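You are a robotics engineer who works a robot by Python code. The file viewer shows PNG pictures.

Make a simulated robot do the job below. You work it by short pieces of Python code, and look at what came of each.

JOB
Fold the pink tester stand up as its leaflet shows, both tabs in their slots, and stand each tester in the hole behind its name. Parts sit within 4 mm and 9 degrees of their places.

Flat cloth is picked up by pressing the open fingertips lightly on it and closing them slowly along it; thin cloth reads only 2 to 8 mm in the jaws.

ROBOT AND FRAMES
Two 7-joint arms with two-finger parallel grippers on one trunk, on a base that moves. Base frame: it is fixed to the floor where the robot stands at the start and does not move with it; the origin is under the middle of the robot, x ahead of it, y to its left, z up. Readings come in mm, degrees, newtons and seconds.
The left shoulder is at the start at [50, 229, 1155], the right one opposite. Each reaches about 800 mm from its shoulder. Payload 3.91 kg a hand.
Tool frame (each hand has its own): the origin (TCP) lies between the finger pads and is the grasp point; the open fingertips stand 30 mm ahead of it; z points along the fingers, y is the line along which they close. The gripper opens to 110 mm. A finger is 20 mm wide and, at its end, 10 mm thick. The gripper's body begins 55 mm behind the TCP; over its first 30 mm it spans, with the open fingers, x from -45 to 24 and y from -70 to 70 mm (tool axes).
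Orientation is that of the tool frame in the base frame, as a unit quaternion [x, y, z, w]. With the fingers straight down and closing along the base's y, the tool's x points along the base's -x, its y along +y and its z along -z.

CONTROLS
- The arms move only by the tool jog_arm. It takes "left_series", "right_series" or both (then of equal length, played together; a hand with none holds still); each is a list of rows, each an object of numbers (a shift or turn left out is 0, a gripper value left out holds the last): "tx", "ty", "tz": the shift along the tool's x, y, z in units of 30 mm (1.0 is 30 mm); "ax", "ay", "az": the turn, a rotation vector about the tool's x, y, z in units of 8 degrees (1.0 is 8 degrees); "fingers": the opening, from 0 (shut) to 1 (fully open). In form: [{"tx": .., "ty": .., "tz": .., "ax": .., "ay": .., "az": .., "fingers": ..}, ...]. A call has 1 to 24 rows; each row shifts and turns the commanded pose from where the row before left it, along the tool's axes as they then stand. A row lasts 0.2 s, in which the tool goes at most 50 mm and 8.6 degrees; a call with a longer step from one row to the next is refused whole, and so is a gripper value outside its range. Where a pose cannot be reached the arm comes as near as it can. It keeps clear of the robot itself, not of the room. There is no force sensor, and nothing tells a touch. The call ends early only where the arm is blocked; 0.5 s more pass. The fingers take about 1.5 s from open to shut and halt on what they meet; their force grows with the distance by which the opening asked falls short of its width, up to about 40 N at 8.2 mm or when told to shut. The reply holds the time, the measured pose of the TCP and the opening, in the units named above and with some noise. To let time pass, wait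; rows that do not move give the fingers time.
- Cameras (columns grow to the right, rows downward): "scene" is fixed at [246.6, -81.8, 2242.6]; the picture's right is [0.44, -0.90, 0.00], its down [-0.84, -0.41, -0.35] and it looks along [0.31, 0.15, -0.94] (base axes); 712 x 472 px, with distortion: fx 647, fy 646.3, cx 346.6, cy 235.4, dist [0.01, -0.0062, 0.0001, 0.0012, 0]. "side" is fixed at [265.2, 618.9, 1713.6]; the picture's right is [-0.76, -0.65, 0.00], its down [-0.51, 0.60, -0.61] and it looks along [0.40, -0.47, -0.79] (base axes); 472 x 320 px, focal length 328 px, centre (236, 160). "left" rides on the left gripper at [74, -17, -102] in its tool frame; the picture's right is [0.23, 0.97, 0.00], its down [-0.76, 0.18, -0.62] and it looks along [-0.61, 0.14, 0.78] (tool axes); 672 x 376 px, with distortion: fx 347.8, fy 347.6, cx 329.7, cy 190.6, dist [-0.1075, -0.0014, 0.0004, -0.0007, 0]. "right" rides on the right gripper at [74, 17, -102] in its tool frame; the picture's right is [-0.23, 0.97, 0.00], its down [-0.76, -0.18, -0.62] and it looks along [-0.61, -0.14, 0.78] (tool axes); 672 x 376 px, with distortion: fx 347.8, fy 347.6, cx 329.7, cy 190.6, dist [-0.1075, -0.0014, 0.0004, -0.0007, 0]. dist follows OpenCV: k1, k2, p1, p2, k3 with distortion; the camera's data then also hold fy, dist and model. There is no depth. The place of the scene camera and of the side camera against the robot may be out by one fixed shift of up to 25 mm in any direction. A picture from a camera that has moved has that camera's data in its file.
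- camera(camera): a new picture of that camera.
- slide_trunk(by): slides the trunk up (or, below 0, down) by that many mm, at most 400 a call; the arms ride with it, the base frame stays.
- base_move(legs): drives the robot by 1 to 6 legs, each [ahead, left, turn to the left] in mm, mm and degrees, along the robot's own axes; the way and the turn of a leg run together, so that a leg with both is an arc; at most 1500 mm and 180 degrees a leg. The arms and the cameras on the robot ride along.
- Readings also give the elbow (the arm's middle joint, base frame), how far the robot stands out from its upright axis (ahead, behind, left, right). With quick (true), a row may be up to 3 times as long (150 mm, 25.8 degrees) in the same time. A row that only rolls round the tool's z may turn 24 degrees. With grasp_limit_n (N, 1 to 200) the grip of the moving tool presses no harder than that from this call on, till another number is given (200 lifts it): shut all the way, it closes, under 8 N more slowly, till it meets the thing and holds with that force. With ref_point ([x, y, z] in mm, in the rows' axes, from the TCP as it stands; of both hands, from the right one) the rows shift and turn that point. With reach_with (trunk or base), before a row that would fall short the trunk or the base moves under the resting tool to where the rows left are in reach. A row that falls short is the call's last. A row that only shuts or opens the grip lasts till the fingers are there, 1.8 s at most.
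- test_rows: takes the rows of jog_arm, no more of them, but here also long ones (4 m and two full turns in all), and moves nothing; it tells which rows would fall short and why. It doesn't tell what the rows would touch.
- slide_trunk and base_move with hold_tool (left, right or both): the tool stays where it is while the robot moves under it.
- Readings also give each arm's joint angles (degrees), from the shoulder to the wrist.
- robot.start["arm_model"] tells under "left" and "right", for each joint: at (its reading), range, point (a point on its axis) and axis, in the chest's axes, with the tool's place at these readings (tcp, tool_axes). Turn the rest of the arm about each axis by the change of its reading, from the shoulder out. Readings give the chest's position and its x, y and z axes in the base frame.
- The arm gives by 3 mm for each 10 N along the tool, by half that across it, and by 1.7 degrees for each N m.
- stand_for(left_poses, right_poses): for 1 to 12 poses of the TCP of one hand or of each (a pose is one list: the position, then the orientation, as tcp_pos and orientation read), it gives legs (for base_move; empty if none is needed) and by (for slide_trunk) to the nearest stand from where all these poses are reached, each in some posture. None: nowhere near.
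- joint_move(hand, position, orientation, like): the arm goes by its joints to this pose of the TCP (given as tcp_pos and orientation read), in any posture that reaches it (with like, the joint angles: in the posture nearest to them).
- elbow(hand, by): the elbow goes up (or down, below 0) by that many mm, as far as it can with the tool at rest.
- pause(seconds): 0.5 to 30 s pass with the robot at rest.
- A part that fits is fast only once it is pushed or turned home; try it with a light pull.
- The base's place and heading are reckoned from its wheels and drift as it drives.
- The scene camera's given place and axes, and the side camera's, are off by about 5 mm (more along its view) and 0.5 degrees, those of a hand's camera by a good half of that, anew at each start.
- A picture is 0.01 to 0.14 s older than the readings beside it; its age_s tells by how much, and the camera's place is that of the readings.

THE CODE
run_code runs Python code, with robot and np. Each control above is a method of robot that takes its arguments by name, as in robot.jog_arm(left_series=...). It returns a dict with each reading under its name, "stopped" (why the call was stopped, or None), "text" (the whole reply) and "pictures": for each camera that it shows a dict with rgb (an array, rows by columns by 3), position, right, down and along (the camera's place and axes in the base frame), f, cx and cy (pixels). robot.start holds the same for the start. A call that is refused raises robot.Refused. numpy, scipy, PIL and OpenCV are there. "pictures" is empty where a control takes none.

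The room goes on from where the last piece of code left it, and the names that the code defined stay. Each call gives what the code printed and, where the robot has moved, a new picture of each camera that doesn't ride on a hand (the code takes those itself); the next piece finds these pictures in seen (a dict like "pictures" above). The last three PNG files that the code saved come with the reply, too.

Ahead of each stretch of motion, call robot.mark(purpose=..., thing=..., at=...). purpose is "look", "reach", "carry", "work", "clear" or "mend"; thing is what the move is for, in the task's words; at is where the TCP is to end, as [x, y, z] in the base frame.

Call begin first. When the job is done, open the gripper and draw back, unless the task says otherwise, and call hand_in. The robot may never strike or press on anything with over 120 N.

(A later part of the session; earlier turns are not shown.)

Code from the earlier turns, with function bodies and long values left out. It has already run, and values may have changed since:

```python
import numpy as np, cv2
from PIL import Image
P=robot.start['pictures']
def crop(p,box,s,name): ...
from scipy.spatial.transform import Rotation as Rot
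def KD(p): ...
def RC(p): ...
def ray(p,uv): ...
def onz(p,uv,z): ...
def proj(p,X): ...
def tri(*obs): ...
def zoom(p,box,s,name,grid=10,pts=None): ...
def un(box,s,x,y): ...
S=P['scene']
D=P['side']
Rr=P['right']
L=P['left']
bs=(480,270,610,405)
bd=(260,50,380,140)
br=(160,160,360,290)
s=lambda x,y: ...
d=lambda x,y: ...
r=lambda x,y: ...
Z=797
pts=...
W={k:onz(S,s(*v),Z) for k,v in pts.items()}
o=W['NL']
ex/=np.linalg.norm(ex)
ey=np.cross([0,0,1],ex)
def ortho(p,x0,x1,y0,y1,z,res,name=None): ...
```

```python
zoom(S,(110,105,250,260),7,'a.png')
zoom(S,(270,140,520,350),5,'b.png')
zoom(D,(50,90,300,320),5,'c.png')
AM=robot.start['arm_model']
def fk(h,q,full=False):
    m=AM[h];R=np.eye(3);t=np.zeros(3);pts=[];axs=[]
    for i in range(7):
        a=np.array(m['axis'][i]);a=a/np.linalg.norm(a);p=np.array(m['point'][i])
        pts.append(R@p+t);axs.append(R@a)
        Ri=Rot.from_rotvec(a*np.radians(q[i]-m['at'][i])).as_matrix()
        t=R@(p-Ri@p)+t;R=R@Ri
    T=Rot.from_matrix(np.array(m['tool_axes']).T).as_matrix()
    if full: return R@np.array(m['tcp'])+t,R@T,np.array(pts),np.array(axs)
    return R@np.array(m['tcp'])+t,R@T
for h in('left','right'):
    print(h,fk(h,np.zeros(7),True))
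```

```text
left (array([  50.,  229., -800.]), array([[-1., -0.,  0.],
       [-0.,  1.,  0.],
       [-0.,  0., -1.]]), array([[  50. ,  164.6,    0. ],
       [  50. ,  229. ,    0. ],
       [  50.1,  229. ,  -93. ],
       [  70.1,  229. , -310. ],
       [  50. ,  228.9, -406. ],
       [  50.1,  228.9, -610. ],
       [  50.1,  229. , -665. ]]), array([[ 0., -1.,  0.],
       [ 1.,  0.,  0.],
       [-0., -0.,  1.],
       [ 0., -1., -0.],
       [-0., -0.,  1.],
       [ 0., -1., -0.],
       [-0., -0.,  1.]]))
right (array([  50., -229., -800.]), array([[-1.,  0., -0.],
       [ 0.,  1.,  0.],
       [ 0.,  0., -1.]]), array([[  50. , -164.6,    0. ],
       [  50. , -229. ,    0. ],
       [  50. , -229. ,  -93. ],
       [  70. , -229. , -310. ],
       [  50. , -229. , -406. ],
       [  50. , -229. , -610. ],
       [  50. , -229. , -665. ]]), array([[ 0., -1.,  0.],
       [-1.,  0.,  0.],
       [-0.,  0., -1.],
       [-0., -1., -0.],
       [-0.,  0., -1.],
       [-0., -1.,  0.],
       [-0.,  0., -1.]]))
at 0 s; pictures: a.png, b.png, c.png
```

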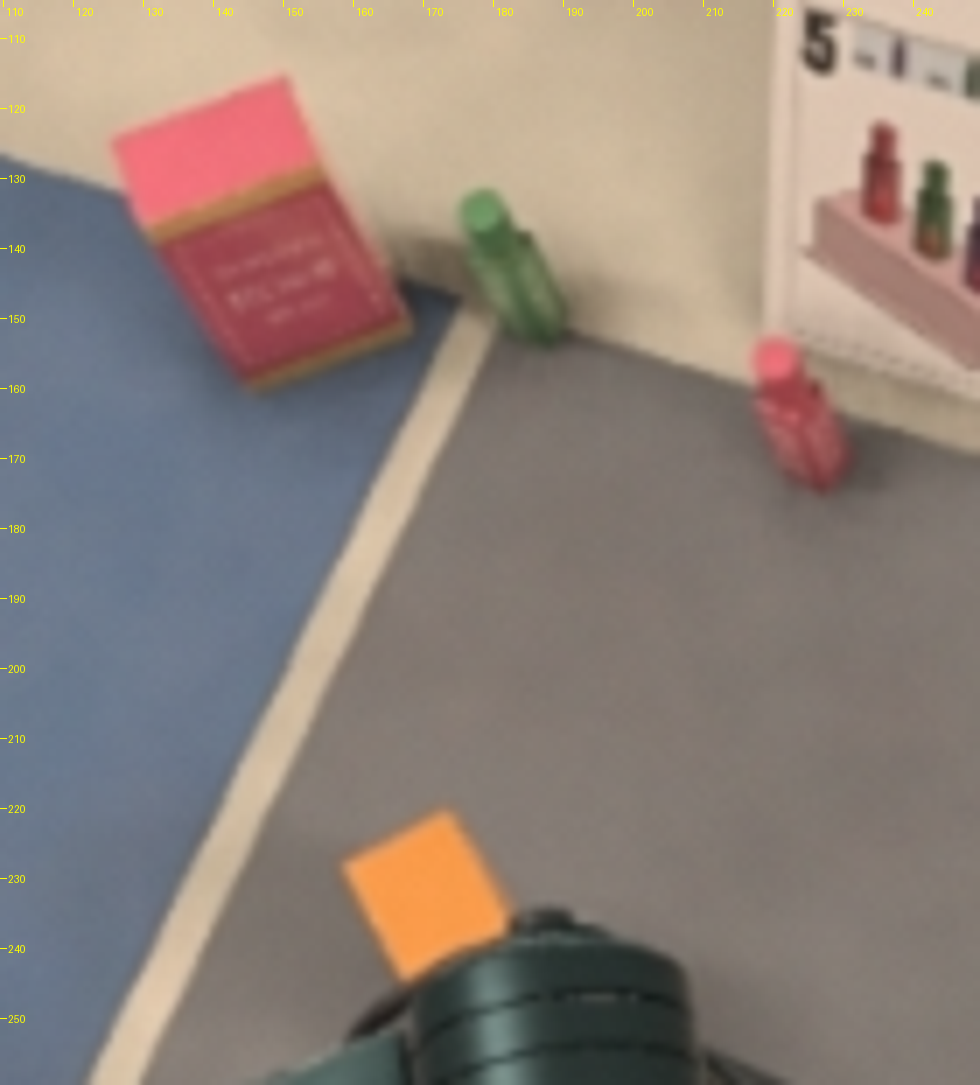

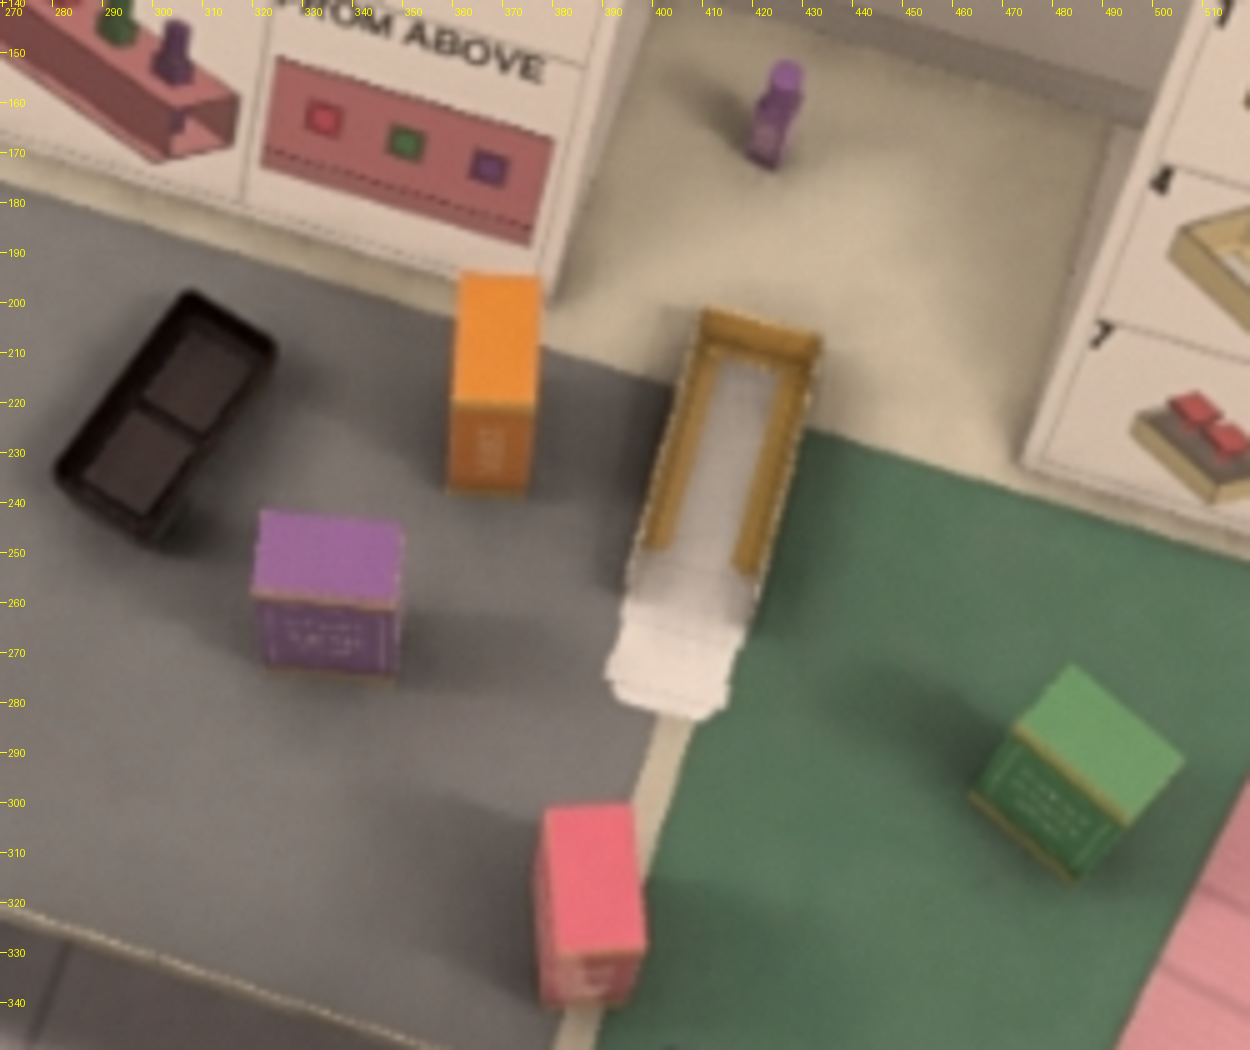

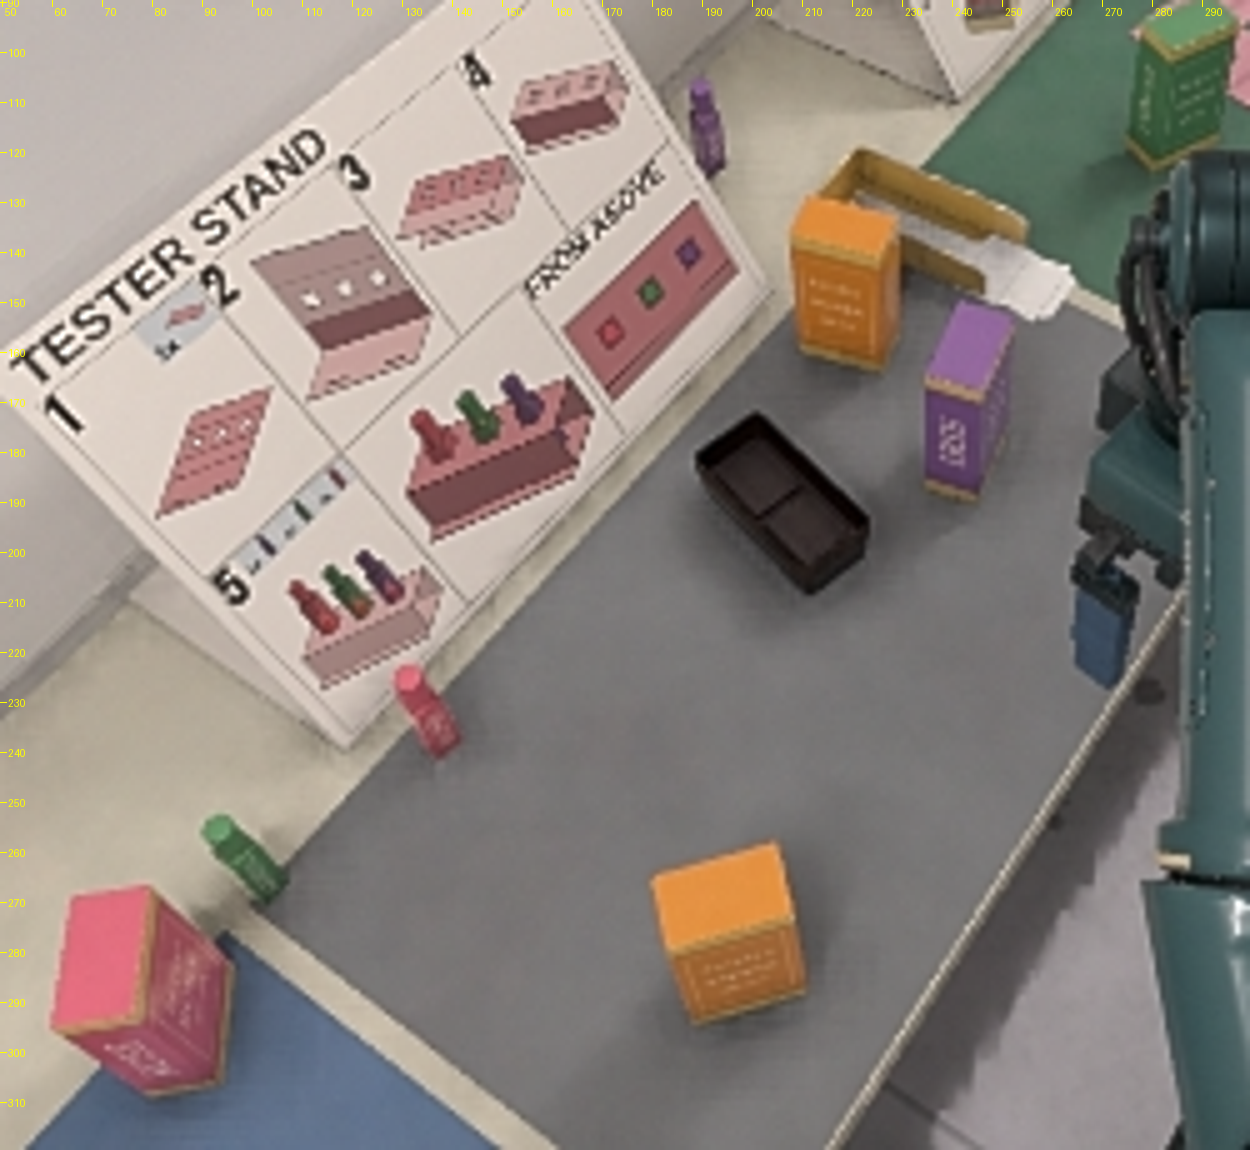

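```python
a=lambda x,y:un((110,105),7,x,y); b=lambda x,y:un((270,140),5,x,y); c=lambda x,y:un((50,90),5,x,y)
for k,(u,v) in dict(green_top=(a(482,210),c(217,827)),red_top=(a(776,358),c(409,678)),purple_top=(b(786,75),c(701,86)),
   green_bot=(a(545,345),c(266,903)),red_bot=(a(824,493),c(442,757)),
   pinkbox_top1=(a(327,165),c(150,887)),pinkbox_top2=(a(148,228),c(143,1018)),pinkbox_top3=(a(111,142),c(53,1024)),pinkbox_top4=(a(287,75),c(72,897)),pinkbox_bot=(a(413,325),c(233,965)),
   amber_top1=(a(343,864),c(671,950)),amber_top2=(a(449,810),c(652,880)),
   or_top=(b(461,272),c(791,236)),purple_top1=(b(252,592),c(973,385)),
   leaf_bl=(a(765,345),c(345,750)),leaf_br=(b(555,302),c(772,292)),leaf_tl=((223.3,39.8),(45.5,162.5)),leaf_tr=((405.8,90.5),(159,73.7))).items():
    print(k,tri((S,u),(D,v)))
print('rose top',tri((L,(58/2,318/2)),(Rr,(884/2,436/2))))
print('leg foot',onz(S,(1088/2,858/2),0),onz(Rr,(415/2,163/2),0),onz(L,(895/2,45/2),0))
for uv in [(58,437),(400,308),(777,176),(1000,105)]: print('edge',onz(Rr,(uv[0]/2,uv[1]/2),793))
for uv in [(114,66),(600,86),(1140,165)]: print('edgeL',onz(L,(uv[0]/2,uv[1]/2),793))
```

```text
green_top (array([758.7, 610.3, 887.3]), [1.8, 1.8])
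red_top (array([752. , 492. , 886.8]), [0.3, 0.3])
purple_top (array([961.7,  57. , 892.8]), [0.3, 0.3])
green_bot (array([763.2, 617.3, 778.2]), [3.0, 3.0])
red_bot (array([754.4, 495.6, 781.4]), [2.9, 2.9])
pinkbox_top1 (array([739.1, 649.7, 918.5]), [1.9, 1.9])
pinkbox_top2 (array([690.1, 688.1, 919.7]), [0.7, 0.7])
pinkbox_top3 (array([712.8, 714.7, 926.2]), [2.2, 2.2])
pinkbox_top4 (array([760.4, 676.7, 924.1]), [1.8, 1.8])
pinkbox_bot (array([738. , 650.2, 803.4]), [0.2, 0.2])
amber_top1 (array([523.1, 508. , 927.1]), [1.4, 1.4])
amber_top2 (array([554.9, 489.7, 923.1]), [0.5, 0.5])
or_top (array([788.2, 143.6, 930.3]), [1.3, 1.3])
purple_top1 (array([618.2, 160.9, 932. ]), [3.3, 3.3])
leaf_bl (array([787.1, 532.9, 808. ]), [3.2, 3.2])
leaf_br (array([844.2, 117. , 807. ]), [1.7, 1.7])
leaf_tl (array([ 932.2,  548.7, 1074.6]), [2.8, 2.8])
leaf_tr (array([ 985.5,  138. , 1073.9]), [0.2, 0.2])
rose top (array([600.7, -21.8, 915.7]), [2.1, 2.1])
leg foot [ 665.8 -606.4    0. ] [ 668.8 -606.2   -0. ] [496.5 691.9   0. ]
edge [ 577.2 -669.1  793. ]
edge [ 534.  -307.8  793. ]
edge [500.6 -49.6 793. ]
edge [484.1  81.5 793. ]
edgeL [498.  -45.4 793. ]
edgeL [456.8 250.1 793. ]
edgeL [415.5 594.  793. ]
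at 0 s; pictures: none, as the robot has not moved
```

```python
def Rx(a): return Rot.from_euler('x',a,degrees=True).as_matrix()
def Ry(a): return Rot.from_euler('y',a,degrees=True).as_matrix()
def Rz(a): return Rot.from_euler('z',a,degrees=True).as_matrix()
def unit(v): v=np.array(v,float); return v/np.linalg.norm(v)
def Rzx(z,x):
    z=unit(z);x=np.array(x,float);x=unit(x-z*(x@z));return np.array([x,np.cross(z,x),z]).T
def Rzy(z,y):
    z=unit(z);y=np.array(y,float);y=unit(y-z*(y@z));return np.array([np.cross(y,z),y,z]).T
def ik(h,p,R,q0,it=100,center=0.0):
    q=np.array(q0,float);rg=np.array(AM[h]['range']);mid=rg.mean(1);half=(rg[:,1]-rg[:,0])/2
    for k in range(it):
        t,T,pts,axs=fk(h,q,True)
        e=np.r_[(p-t)/300,Rot.from_matrix(R@T.T).as_rotvec()]
        J=np.array([np.r_[np.cross(axs[i],t-pts[i])/300,axs[i]] for i in range(7)]).T
        Jp=J.T@np.linalg.inv(J@J.T+1e-4*np.eye(6))
        dq=Jp@e
        if center and k<it-10:
            g=-((q-mid)/half)**7*center
            dq+=(np.eye(7)-Jp@J)@g
        n=np.abs(dq).max()
        if n>0.3:dq*=0.3/n
        q=np.clip(q+np.degrees(dq),rg[:,0],rg[:,1])
        if np.linalg.norm(e)<1e-4 and (not center or k>=it-10):break
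    t,T=fk(h,q)
    return q,np.linalg.norm(t-p),np.degrees(np.linalg.norm(Rot.from_matrix(R@T.T).as_rotvec()))
# chain in blank frame (X far, Y left, Z inner normal); origin near-edge centre
C1,LB,LT,LF=75.,42.2,60.,41.5
def chain(a1,a2,a3):
    p=np.array([C1,0,0.]);R=Ry(-a1);p=p+R@[LB,0,0];R=Ry(-a1-a2);p=p+R@[LT,0,0];R=Ry(-a1-a2-a3)
    return p,R   # crease 3 and front panel axes
def gripB(side,phi,s0=16,d=22):
    sg=1 if side=='left' else -1
    z=np.array([np.sin(np.radians(phi)),-sg*np.cos(np.radians(phi)),0])
    return np.array([s0,sg*80,0])+z*(d-30),Rzx(z,[-1,0,0])
def gripA(side,psi,s0=33,d=22): return gripB(side,psi,s0,d)
angs=[(a,0,0) for a in range(0,90,15)]+[(90,a,0) for a in range(0,90,15)]+[(90,90,a) for a in range(0,91,15)]
q0={'left':np.array(robot.start['left_joint angles']),'right':np.array(robot.start['right_joint angles'])}
for B in('left','right'):
    o=np.array([430,0,-130.]);q=q0[B].copy()
    gp,gR=gripB(B,25)
    print(B)
    for an in angs:
        p,R=chain(*an)
        q,e,er=ik(B,o+p+R@gp,R@gR,q,60,0.05)
        print(an,q,round(e,1),round(er,1))
```

```text
left
(0, 0, 0) [ 45.9  27.7 -35.9  75.3 120.5 -43.4  19. ] 0.0 0.0
(15, 0, 0) [ 42.5  22.2 -25.   76.4 116.  -48.1   5.9] 0.0 0.0
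(30, 0, 0) [ 40.3  17.  -16.5  78.2 113.7 -53.3  -7.5] 0.0 0.0
(45, 0, 0) [ 38.8  12.6  -9.9  80.4 112.9 -59.  -20.8] 0.0 0.0
(60, 0, 0) [ 37.5   9.1  -5.   82.9 113.3 -64.9 -33.8] 0.0 0.0
(75, 0, 0) [ 36.2   6.7  -1.9  85.6 114.7 -70.8 -46.7] 0.0 0.0
(90, 0, 0) [ 34.8   5.6  -0.4  88.2 117.  -76.5 -59.6] 0.0 0.0
(90, 15, 0) [ 35.1   5.6  -0.5  87.7 119.5 -82.4 -73.9] 0.0 0.0
(90, 30, 0) [ 35.5   6.9  -1.9  87.2 122.  -87.5 -88.4] 0.0 0.0
(90, 45, 0) [  36.     9.3   -4.6   86.8  123.9  -91.7 -103.3] 0.0 0.0
(90, 60, 0) [  36.7   12.3   -8.    86.6  124.7  -95.  -118.8] 0.0 0.0
(90, 75, 0) [  37.5   15.1  -11.3   86.5  123.9  -97.6 -134.3] 0.0 0.0
(90, 90, 0) [  38.2   16.9  -13.5   86.5  120.8  -99.8 -149.5] 0.0 0.0
(90, 90, 15) [  39.6   17.5  -13.7   88.   116.3 -101.3 -161.6] 0.0 0.0
(90, 90, 30) [  39.7   15.5  -10.6   90.6  108.9 -104.4 -172. ] 0.0 0.5
(90, 90, 45) [  38.7    6.2   -0.5   93.9   95.  -114.1 -172. ] 0.0 10.7
(90, 90, 60) [  38.     8.6   -2.3   97.9   91.8 -110.7 -172. ] 0.0 23.5
(90, 90, 75) [  37.    13.9   -6.2  102.2   90.8 -103.4 -172. ] 0.0 35.9
(90, 90, 90) [  35.8   19.8  -10.1  106.6   90.3  -94.3 -172. ] 0.0 48.0
right
(0, 0, 0) [  45.9   27.8  -36.    75.3  -59.4   43.4 -161.1] 0.0 0.0
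(15, 0, 0) [  39.7   14.4  -13.4   76.4  -76.8   56.1 -170.5] 0.0 0.0
(30, 0, 0) [  38.6    0.6    4.9   78.2  -89.    69.9 -172. ] 0.0 11.4
(45, 0, 0) [  39.    -4.6   11.3   80.4  -89.4   76.4 -172. ] 0.0 24.9
(60, 0, 0) [  39.4   -9.4   16.9   82.9  -89.3   83.7 -172. ] 0.0 37.7
(75, 0, 0) [  39.8  -13.9   22.    85.6  -89.1   91.9 -172. ] 0.0 49.9
(90, 0, 0) [  40.3  -18.1   26.6   88.2  -88.9  100.8 -172. ] 0.0 61.6
(90, 15, 0) [  42.1  -20.6   30.3   87.7  -88.8  109.3 -172. ] 0.1 74.5
(90, 30, 0) [  43.6  -21.7   32.5   86.2  -87.6  115.  -172. ] 7.3 87.8
(90, 45, 0) [  47.5  -20.4   33.1   76.7  -82.4  115.  -172. ] 44.5 103.9
(90, 60, 0) [  53.8  -16.9   32.    59.4  -77.9  115.  -172. ] 90.9 125.0
(90, 75, 0) [  61.4  -10.4   22.8   32.1  -78.1  115.  -172. ] 128.3 157.9
(90, 90, 0) [ 37.8  15.1 -11.4  86.5 -61.  101.4  31.5] 0.0 0.0
(90, 90, 15) [ 42.2  25.  -23.1  88.  -56.1  94.3  14.3] 0.0 0.0
(90, 90, 30) [ 45.6  30.5 -29.5  90.5 -56.1  89.6   0.1] 0.0 0.0
(90, 90, 45) [ 47.7  34.4 -33.1  93.9 -58.3  85.1 -12.3] 0.0 0.0
(90, 90, 60) [ 48.5  37.5 -34.9  97.9 -61.8  80.4 -23.5] 0.0 0.0
(90, 90, 75) [ 48.   40.  -35.3 102.2 -66.2  75.3 -34. ] 0.0 0.0
(90, 90, 90) [ 46.5  42.1 -34.8 106.6 -71.   69.8 -44.1] 0.0 0.0
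at 0 s; pictures: none, as the robot has not moved
```

```python
ST={'r':robot.start}
def pose(h,r=None):
    r=r or ST['r']
    return np.array(r[h+'_tcp_pos'],float),Rot.from_quat(r[h+'_orientation']).as_matrix()
CMD={}
def sync(hs=('left','right')):
    for h in hs: CMD[h]=pose(h)
def show(r):
    ST['r']=r
    print('t',r.get('time_s'),'stopped',r['stopped'],'base',r.get('robot x, y, heading'),'chest',r.get('chest position'))
    for h in('left','right'):
        p,R=pose(h,r);s=''
        if h in CMD:
            s='dp %s dR %s'%(p-CMD[h][0],np.degrees(Rot.from_matrix(R@CMD[h][1].T).as_rotvec()))
        print(' ',h,p,'w',r[h+'_gripper_width'],s,'q',np.array(r[h+'_joint angles']).round(0))
def cam(c):
    r=robot.camera(camera=c); return r['pictures'][c]
robot.mark(purpose='reach',thing='pink tester stand',at=[505,-400,1080])
r=robot.base_move(legs=[[100,-300,0]])
show(r);sync();print(r['text'])
R1=cam('right');L1=cam('left')
zoom(R1,(0,0,672,376),2,'a.png',50);zoom(L1,(0,0,672,376),2,'b.png',50)
```

```text
t 3.3 stopped None base [97.9, -306.8, -0.4] chest [98.7, -308.2, 1154.6]
  left [ 514.5  -31.6 1103. ] w 109.9  q [  92.   58.  -67.  108.   99. -113.   52.]
  right [ 504.7 -407.7 1080.8] w 110.0  q [ 111.   33.  -94.  107.  -71.   92. -106.]
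time_s: 3.3
left_tcp_pos: [514.5, -31.6, 1103.0]
left_orientation: [0.002, 1.0, 0.0, 0.0]
left_gripper_width: 109.9
left_joint angles: [92.4, 57.5, -67.0, 107.7, 99.4, -113.3, 52.4]
left_elbow: [332.8, 173.6, 1170.3]
right_tcp_pos: [504.7, -407.7, 1080.8]
right_orientation: [0.002, 1.0, -0.001, 0.0]
right_gripper_width: 110.0
right_joint angles: [110.9, 32.9, -93.5, 106.9, -70.9, 92.5, -106.1]
right_elbow: [400.1, -688.2, 1248.1]
trunk travel left (down, up): [-375.0, 128.0]
robot x, y, heading: [97.9, -306.8, -0.4]
stands out: [462.0, 295.0, 551.0, 439.0]
chest position: [98.7, -308.2, 1154.6]
chest axes: [[1.0, -0.0048, 0.0002], [0.0048, 1.0, -0.0002], [-0.0002, 0.0002, 1.0]]
at 3 s; pictures: scene, side, a.png, b.png
```

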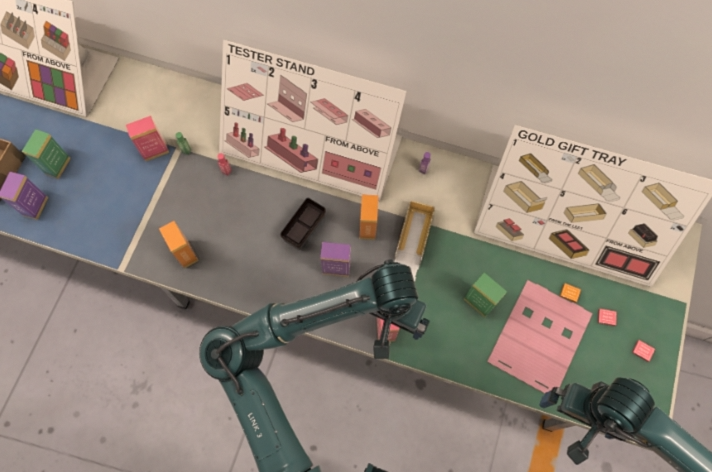

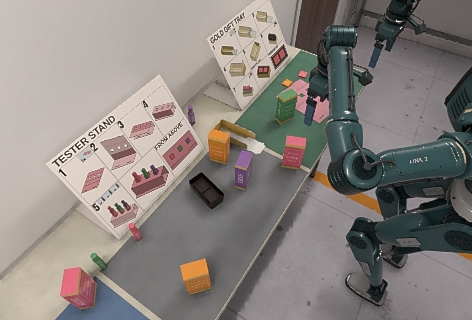

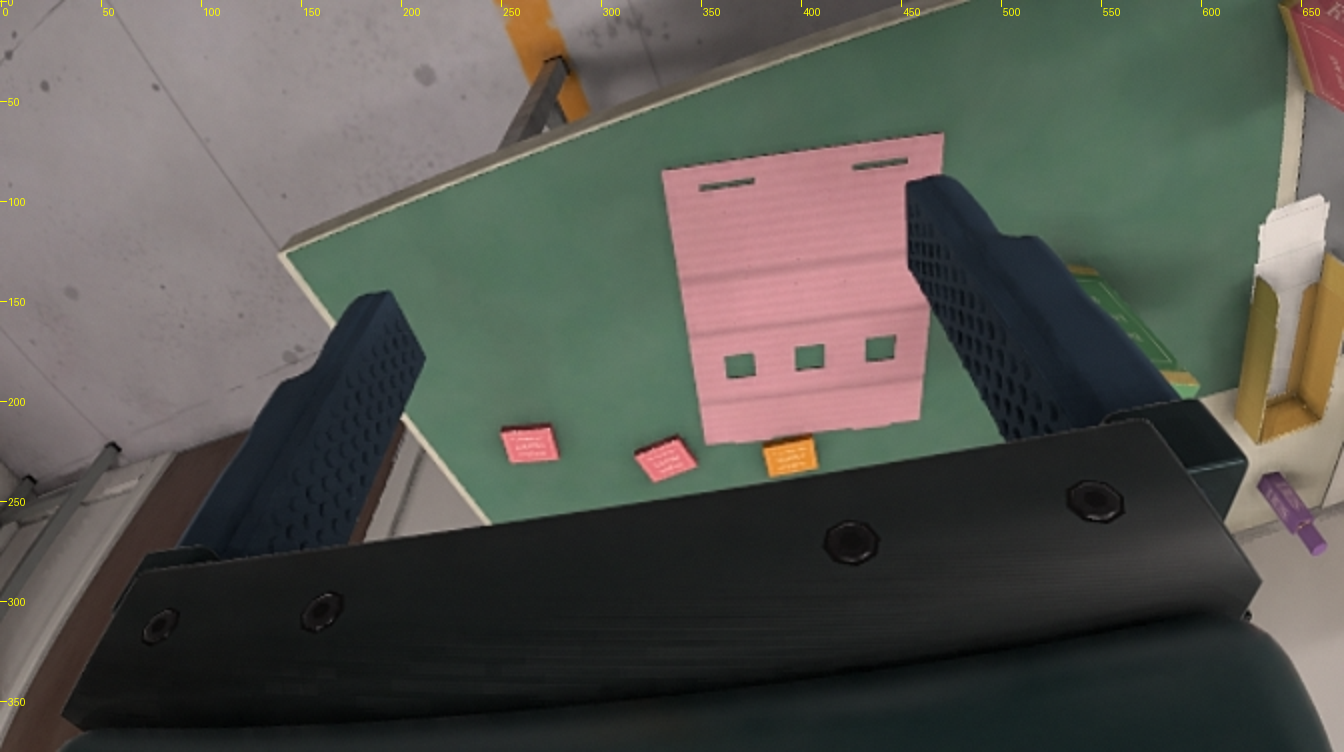

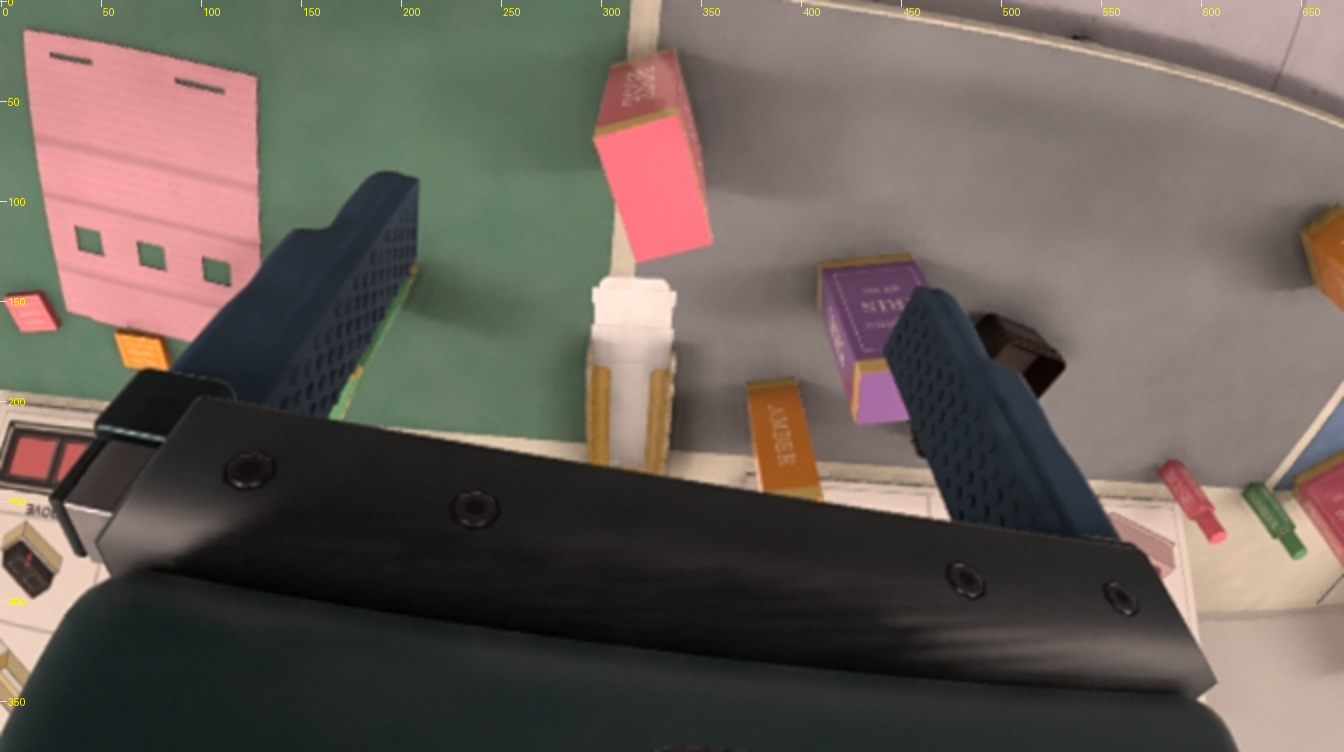

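```python
zoom(R1,(320,55,490,230),6,'a.png',20);zoom(L1,(0,5,150,185),6,'b.png',20)
```

```text
at 3 s; pictures: a.png, b.png
```

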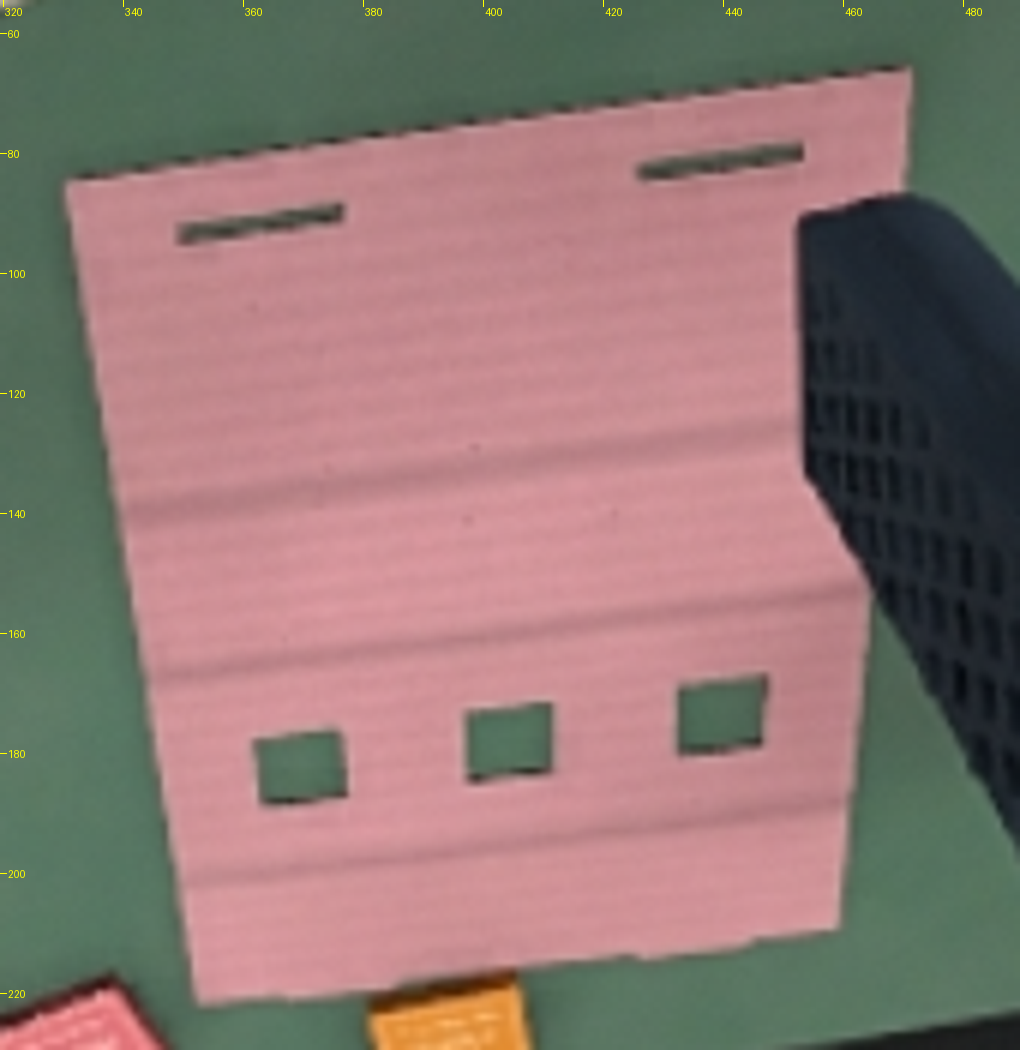

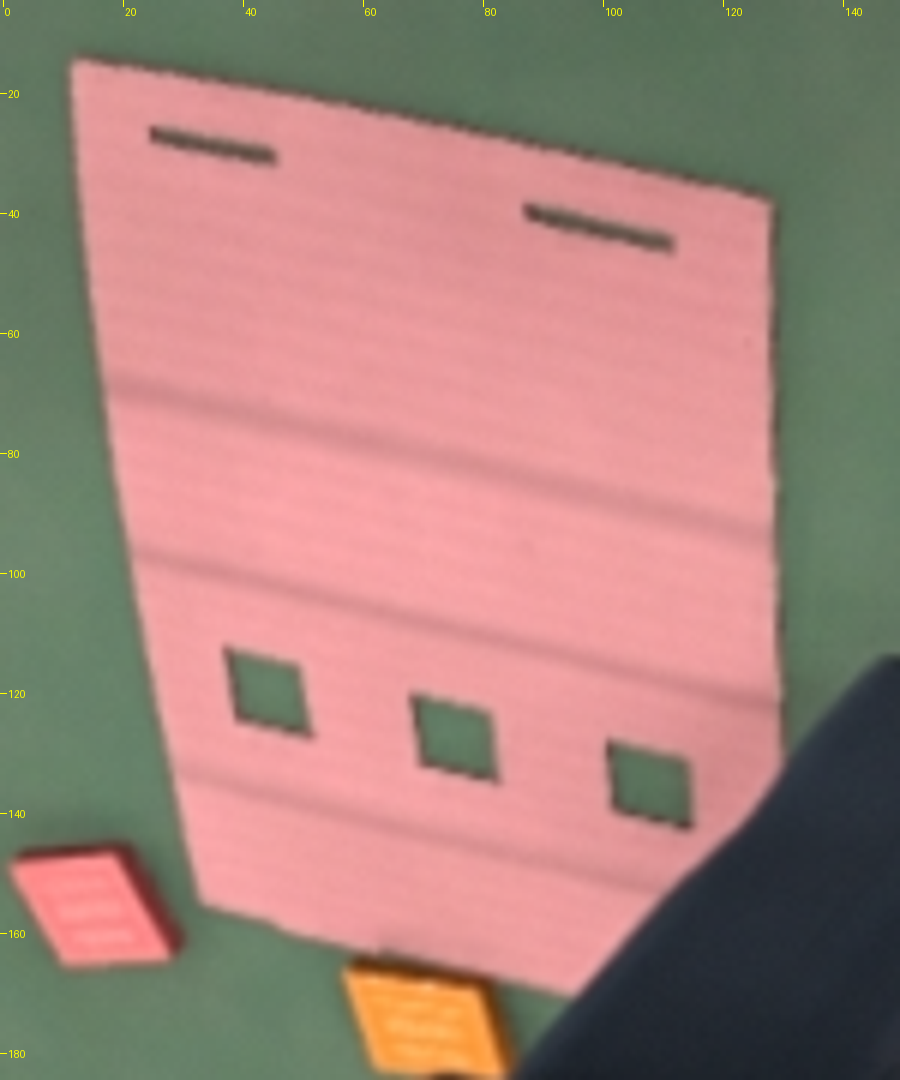

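```python
a=lambda x,y:un((320,55),6,x,y); b=lambda x,y:un((0,5),6,x,y)
obs=dict(NR=(a(66,184),b(71,59)),NL=(a(912,68),b(774,203)),FR=(a(197,1005),b(200,905)),sR=(a(261,224),b(213,146)),sL=(a(721,162),b(600,228)),h3=(a(300,767),b(268,692)),h2=(a(509,742),b(455,738)),h1=(a(722,714),b(650,784)))
for k,(u,v) in obs.items(): print(k,tri((R1,u),(L1,v)))
for Z in (794,):
    pts=dict(NR=(66,184),NL=(912,68),FR=(197,1005),FL=(838,928),c1R=(124,512),c1M=(790,432),c2R=(150,678),c2L=(868,589),c3R=(180,883),c3L=(848,802),sRa=(178,236),sRb=(344,212),sLa=(638,173),sLb=(803,151),sRn=(261,214),sRf=(261,234),
     h3a=(253,738),h3b=(343,728),h3c=(349,798),h3d=(260,808),h1a=(678,684),h1b=(769,673),h1c=(764,747),h1d=(677,757),tLa=(640,960),tLb=(750,946))
    W={k:onz(R1,a(*v),Z) for k,v in pts.items()}
    o=(W['NL']+W['NR'])/2;ex=unit(W['FL']-W['NL']+W['FR']-W['NR']);ey=np.cross([0,0,1],ex)
    print(o,np.degrees(np.arctan2(ex[1],ex[0])))
    for k,v in W.items(): print(k,v,np.array([(v-o)@ex,(v-o)@ey]))
for uv in [(279,255),(600,126),(950,4)]: print('edge',onz(R1,(uv[0]/2,uv[1]/2),792))
```

```text
NR (array([ 580.5, -423.1,  792.4]), [1.9, 1.9])
NL (array([ 592.3, -260.1,  793.7]), [1.7, 1.7])
FR (array([ 799.8, -440.3,  792.9]), [3.1, 3.1])
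sR (array([ 597.4, -387.6,  792. ]), [1.9, 1.9])
sL (array([ 603.4, -297.8,  793.8]), [2.0, 2.0])
h3 (array([ 730.5, -402.1,  792.5]), [2.8, 2.8])
h2 (array([ 733.9, -353.4,  793.2]), [2.9, 2.9])
h1 (array([ 736.1, -304.1,  794.7]), [2.9, 2.9])
[ 587.9 -341.6  794. ] -4.4472755722368635
NR [ 581.8 -423.1  794. ] [  0.2 -81.7]
NL [ 594.  -260.1  794. ] [-0.2 81.7]
FR [ 803.1 -440.7  794. ] [222.1 -82.1]
FL [ 815.4 -276.9  794. ] [221.8  82.1]
c1R [ 656.2 -427.9  794. ] [ 74.7 -80.8]
c1M [ 668.8 -286.3  794. ] [76.3 61.4]
c2R [ 699.9 -431.4  794. ] [118.6 -80.9]
c2L [ 712.8 -269.8  794. ] [119.   81.2]
c3R [ 761.5 -436.8  794. ] [180.4 -81.5]
c3L [ 774.1 -274.5  794. ] [180.4  81.3]
sRa [ 597.4 -404.1  794. ] [ 14.2 -61.6]
sRb [ 599.8 -371.4  794. ] [ 14.1 -28.8]
sLa [ 604.3 -314.   794. ] [14.2 28.8]
sLb [ 606.6 -281.7  794. ] [13.9 61.2]
sRn [ 596.5 -387.4  794. ] [ 12.1 -45. ]
sRf [ 600.6 -388.1  794. ] [ 16.3 -45.4]
h3a [ 722.  -411.6  794. ] [139.1 -59.5]
h3b [ 724.  -390.8  794. ] [139.4 -38.5]
h3c [ 744.8 -392.5  794. ] [160.3 -38.6]
h3d [ 742.9 -413.7  794. ] [160.  -59.9]
h1a [ 729.3 -313.6  794. ] [138.8  38.9]
h1b [ 731.  -292.6  794. ] [138.9  59.9]
h1c [ 752.4 -294.4  794. ] [160.3  59.8]
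h1d [ 750.6 -314.9  794. ] [160.1  39.2]
tLa [ 814.3 -327.5  794. ] [224.6  31.6]
tLb [ 816.2 -299.4  794. ] [224.3  59.8]
edge [ 576.3 -676.7  792. ]
edge [ 549.  -450.6  792. ]
edge [ 525.1 -254.1  792. ]
at 3 s; pictures: none, as the robot has not moved
```

```python
from scipy.spatial.transform import Slerp
FG={'left':1.0,'right':1.0}
def ease(n):
    t=np.arange(1,n+1)/n
    if n<=3: return t
    v=np.minimum(1,np.minimum(np.arange(n)+0.8,n-np.arange(n)-0.2)/min(3.0,n/2.5))
    return np.cumsum(v)/v.sum()
def lerp(A,B,s):
    rv=Rot.from_matrix(B[1]@A[1].T).as_rotvec()
    return (A[0]+(B[0]-A[0])*s,Rot.from_rotvec(rv*s).as_matrix()@A[1])
def line(A,B,n): return [lerp(A,B,s) for s in ease(n)]
def torows(A,path,fing=None):
    rows=[];p,R=A
    for i,(p2,R2) in enumerate(path):
        t=R.T@(p2-p)/30;a=np.degrees(Rot.from_matrix(R.T@R2).as_rotvec())/8
        row=dict(zip(('tx','ty','tz','ax','ay','az'),[round(float(x),5) for x in np.r_[t,a]]))
        if fing is not None:
            f=fing[i] if np.ndim(fing) else fing
            if f is not None: row['fingers']=float(f)
        rows.append(row);p,R=p2,R2
    return rows
def stepmax(rows):
    return max(30*np.linalg.norm([r['tx'],r['ty'],r['tz']]) for r in rows),max(8*np.linalg.norm([r['ax'],r['ay'],r['az']]) for r in rows)
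def go(left=None,right=None,fl=None,fr=None,test=False,**kw):
    args={}
    if left is not None: args['left_series']=torows(CMD['left'],left,fl)
    if right is not None: args['right_series']=torows(CMD['right'],right,fr)
    print({k:(len(v),np.round(stepmax(v),1)) for k,v in args.items()})
    if test:
        r=robot.test_rows(**args);print(r['text']);return r
    r=robot.jog_arm(**args,**kw)
    if left is not None: CMD['left']=left[-1]
    if right is not None: CMD['right']=right[-1]
    show(r)
    if r['stopped']: print(r['text'])
    return r
def chest():
    r=ST['r'];return np.array(r['chest position']),np.array(r['chest axes']).T
def ikpath(h,path,q=None,pr=True,ch=None,center=0.02):
    c,C=ch or chest();q=np.array(ST['r'][h+'_joint angles']) if q is None else q
    for i,(p,R) in enumerate(path):
        q,e,er=ik(h,C.T@(p-c),C.T@R,q,25,center)
        if pr and (i%pr==0 or i==len(path)-1 or e>1 or er>1): print(i,q.round(0),round(e,1),round(er,1),'elbow',(C@fk(h,q,True)[2][3]+c).round(0))
    return q
def mul(A,B): return (A[0]+A[1]@B[0],A[1]@B[1])
def inv(A): return (-A[1].T@A[0],A[1].T)
def shift(A,v): return (A[0]+np.array(v,float),A[1])
def tsh(A,v): return (A[0]+A[1]@np.array(v,float),A[1])
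DOWN=np.diag([-1.,1,-1])
B0=(np.array([587.7,-341.6,795.]),Rz(-4.3))
B1=(np.array([485.4,-381.4,795.]),Rz(12))
press=(np.array([96,0,30.]),DOWN)
gA=gripA('left',25)
Rpre=shift(mul(B0,press),[0,0,35])
Lpre=tsh(mul(B1,gA),[0,0,-50])
pl=line(CMD['left'],Lpre,15);pr_=line(CMD['right'],Rpre,15)
print(Rpre[0],Lpre[0])
ikpath('left',pl,pr=3);ikpath('right',pr_,pr=5)
r=go(pl,pr_,test=True)
```

```text
[ 683.4 -348.8  860. ] [ 466.1 -250.   795. ]
0 [  94.   59.  -69.  109.  101. -110.   53.] 0.0 0.0 elbow [ 325.  176. 1172.]
3 [ 84.  68. -71. 120. 100. -83.  59.] 0.0 0.0 elbow [ 285.  200. 1147.]
6 [ 67.  75. -76. 129.  90. -46.  64.] 0.0 0.0 elbow [ 246.  214. 1119.]
9 [ 43.  70. -78. 127.  56. -11.  84.] 0.0 0.0 elbow [ 241.  204. 1065.]
12 [  7.  49. -56. 110.  29.  11.  91.] 0.0 0.0 elbow [188. 142. 940.]
14 [  4.  42. -57. 103.  28.  20.  89.] 0.0 0.0 elbow [180. 117. 916.]
0 [ 111.   32.  -94.  106.  -71.   92. -107.] 0.0 0.0 elbow [ 402. -687. 1251.]
5 [ 103.   24. -101.   92.  -79.   84. -113.] 0.0 0.0 elbow [ 431. -649. 1214.]
10 [  91.   13. -103.   68.  -84.   78. -123.] 0.0 0.0 elbow [ 454. -588. 1157.]
14 [  84.    3. -102.   46.  -86.   77. -133.] 0.0 0.0 elbow [ 456. -534. 1117.]
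{'left_series': (15, array([30.2,  7.6])), 'right_series': (15, array([23. ,  0.3]))}
every row is in reach
at 3 s; pictures: scene, side
```

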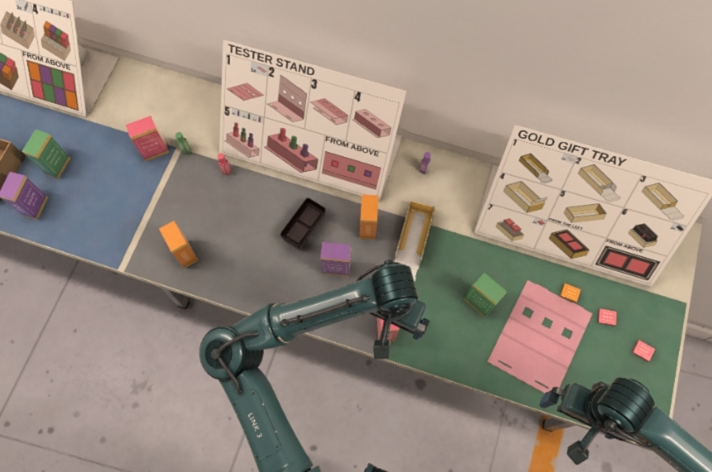

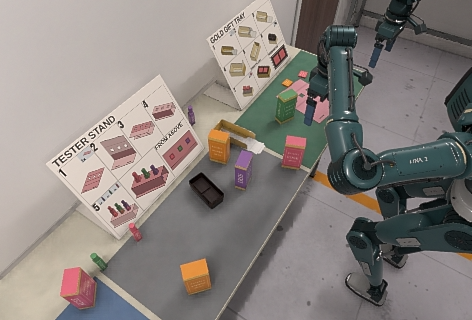

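```python
def blankpose(theta,c1=np.array([620,-307,1120.]),yaw=0):
    R=Rz(yaw)@Ry(-theta); return (c1-R@[C1,0,0],R)
G=mul(B1,gA)
seq=[Lpre,G,shift(G,[0,0,150]),mul(blankpose(60),gA),mul(blankpose(0),gA)]
r=go(seq,test=True);print({k:v for k,v in r.items() if k not in('pictures','text')})
path=[];A=CMD['left']
for B in seq: path+=line(A,B,10);A=B
ikpath('left',path,pr=5,center=0.05)
for j2 in (5,15,25,40):
    c,C=chest()
    print(ik('left',C.T@(Lpre[0]-c),C.T@Lpre[1],[0,j2,-30,100,140,-40,-30]))
```

```text
{'left_series': (5, array([380.6,  95.8]))}
every row is in reach
{'stopped': None, 'every row is in reach': ''}
0 [  95.   60.  -72.  110.  102. -107.   53.] 0.0 0.0 elbow [ 320.  179. 1176.]
5 [ 56.  73. -84. 129.  71. -18.  74.] 0.0 0.0 elbow [ 245.  210. 1093.]
10 [  5.  43. -58. 102.  31.  21.  87.] 0.0 0.0 elbow [184. 117. 917.]
15 [  9.  38. -59. 100.  31.  18.  87.] 0.0 0.0 elbow [199.  98. 904.]
20 [ 10.  36. -59.  99.  32.  16.  86.] 0.0 0.0 elbow [208.  87. 899.]
25 [  6.  37. -48. 116.  36.  -1.  83.] 0.0 0.0 elbow [193.  95. 902.]
30 [  7.  37. -41. 124.  37. -11.  84.] 0.0 0.0 elbow [197.  95. 902.]
35 [ 43.  52. -66. 111.  32.  23.  84.] 0.0 0.0 elbow [ 296.  153. 1009.]
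40 [ 57.  51. -71.  98.  20.  40.  88.] 0.0 0.0 elbow [ 329.  150. 1045.]
45 [ 70.  60. -81. 113.  31.  19. 117.] 0.0 0.0 elbow [ 313.  179. 1099.]
49 [  96.   63. -103.  118.   41.   13.  137.] 0.0 0.0 elbow [ 311.  186. 1166.]
(array([-13.9,  25.2, -27. , 102.6, 131.3, -25.2, -28.2]), np.float64(4.472393458961208e-08), np.float64(1.1106515295314426e-08))
(array([-13.4,  26.1, -28.1, 102.6, 133.6, -24.4, -29.9]), np.float64(9.634024278747334e-07), np.float64(7.729846639080663e-08))
(array([-12.9,  27. , -29.2, 102.6, 136.1, -23.6, -31.7]), np.float64(2.085590043344986e-07), np.float64(3.304961629352375e-08))
(array([-12.1,  28.1, -30.5, 102.6, 139.3, -22.8, -34.2]), np.float64(7.020198208673735e-07), np.float64(1.339351359342008e-07))
at 3 s; pictures: scene, side
```

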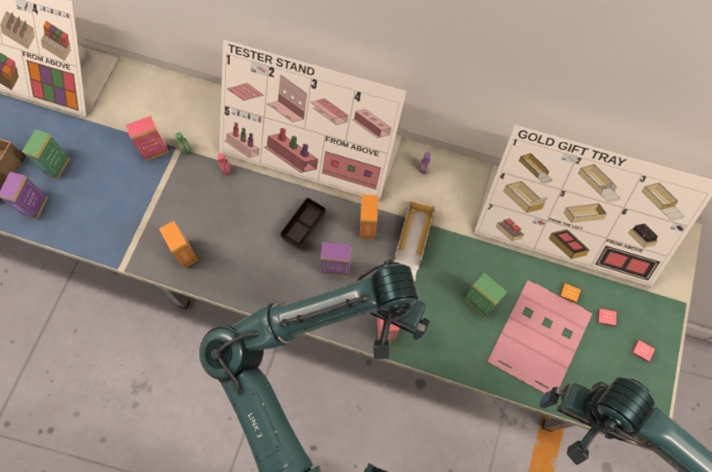

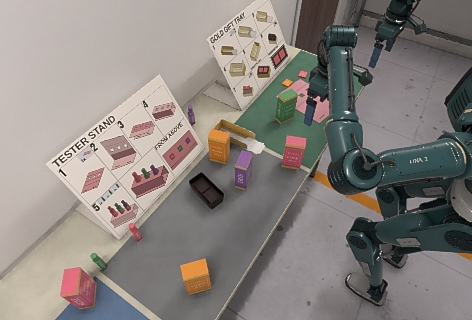

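```python
robot.mark(purpose='reach',thing='pink tester stand',at=Rpre[0].round().tolist())
r=go(pl,pr_,fl=0.36,fr=0.7)
R2=cam('right');L2=cam('left')
zoom(R2,(0,0,672,376),2,'a.png',50);zoom(L2,(0,0,672,376),2,'b.png',50)
```

```text
{'left_series': (15, array([30.2,  7.6])), 'right_series': (15, array([23. ,  0.3]))}
t 6.7 stopped None base [98.0, -307.0, -0.4] chest [99.0, -308.6, 1155.1]
  left [ 465.8 -252.4  796.2] w 39.5 dp [-0.3 -2.4  1.2] dR [-0.1 -0.  -0.1] q [  6.  43. -59. 102.  33.  21.  85.]
  right [ 683.3 -346.8  858.4] w 76.9 dp [-0.1  2.  -1.6] dR [0.2 0.2 0.2] q [  84.    3. -102.   46.  -86.   77. -133.]
at 7 s; pictures: scene, side, a.png, b.png
```

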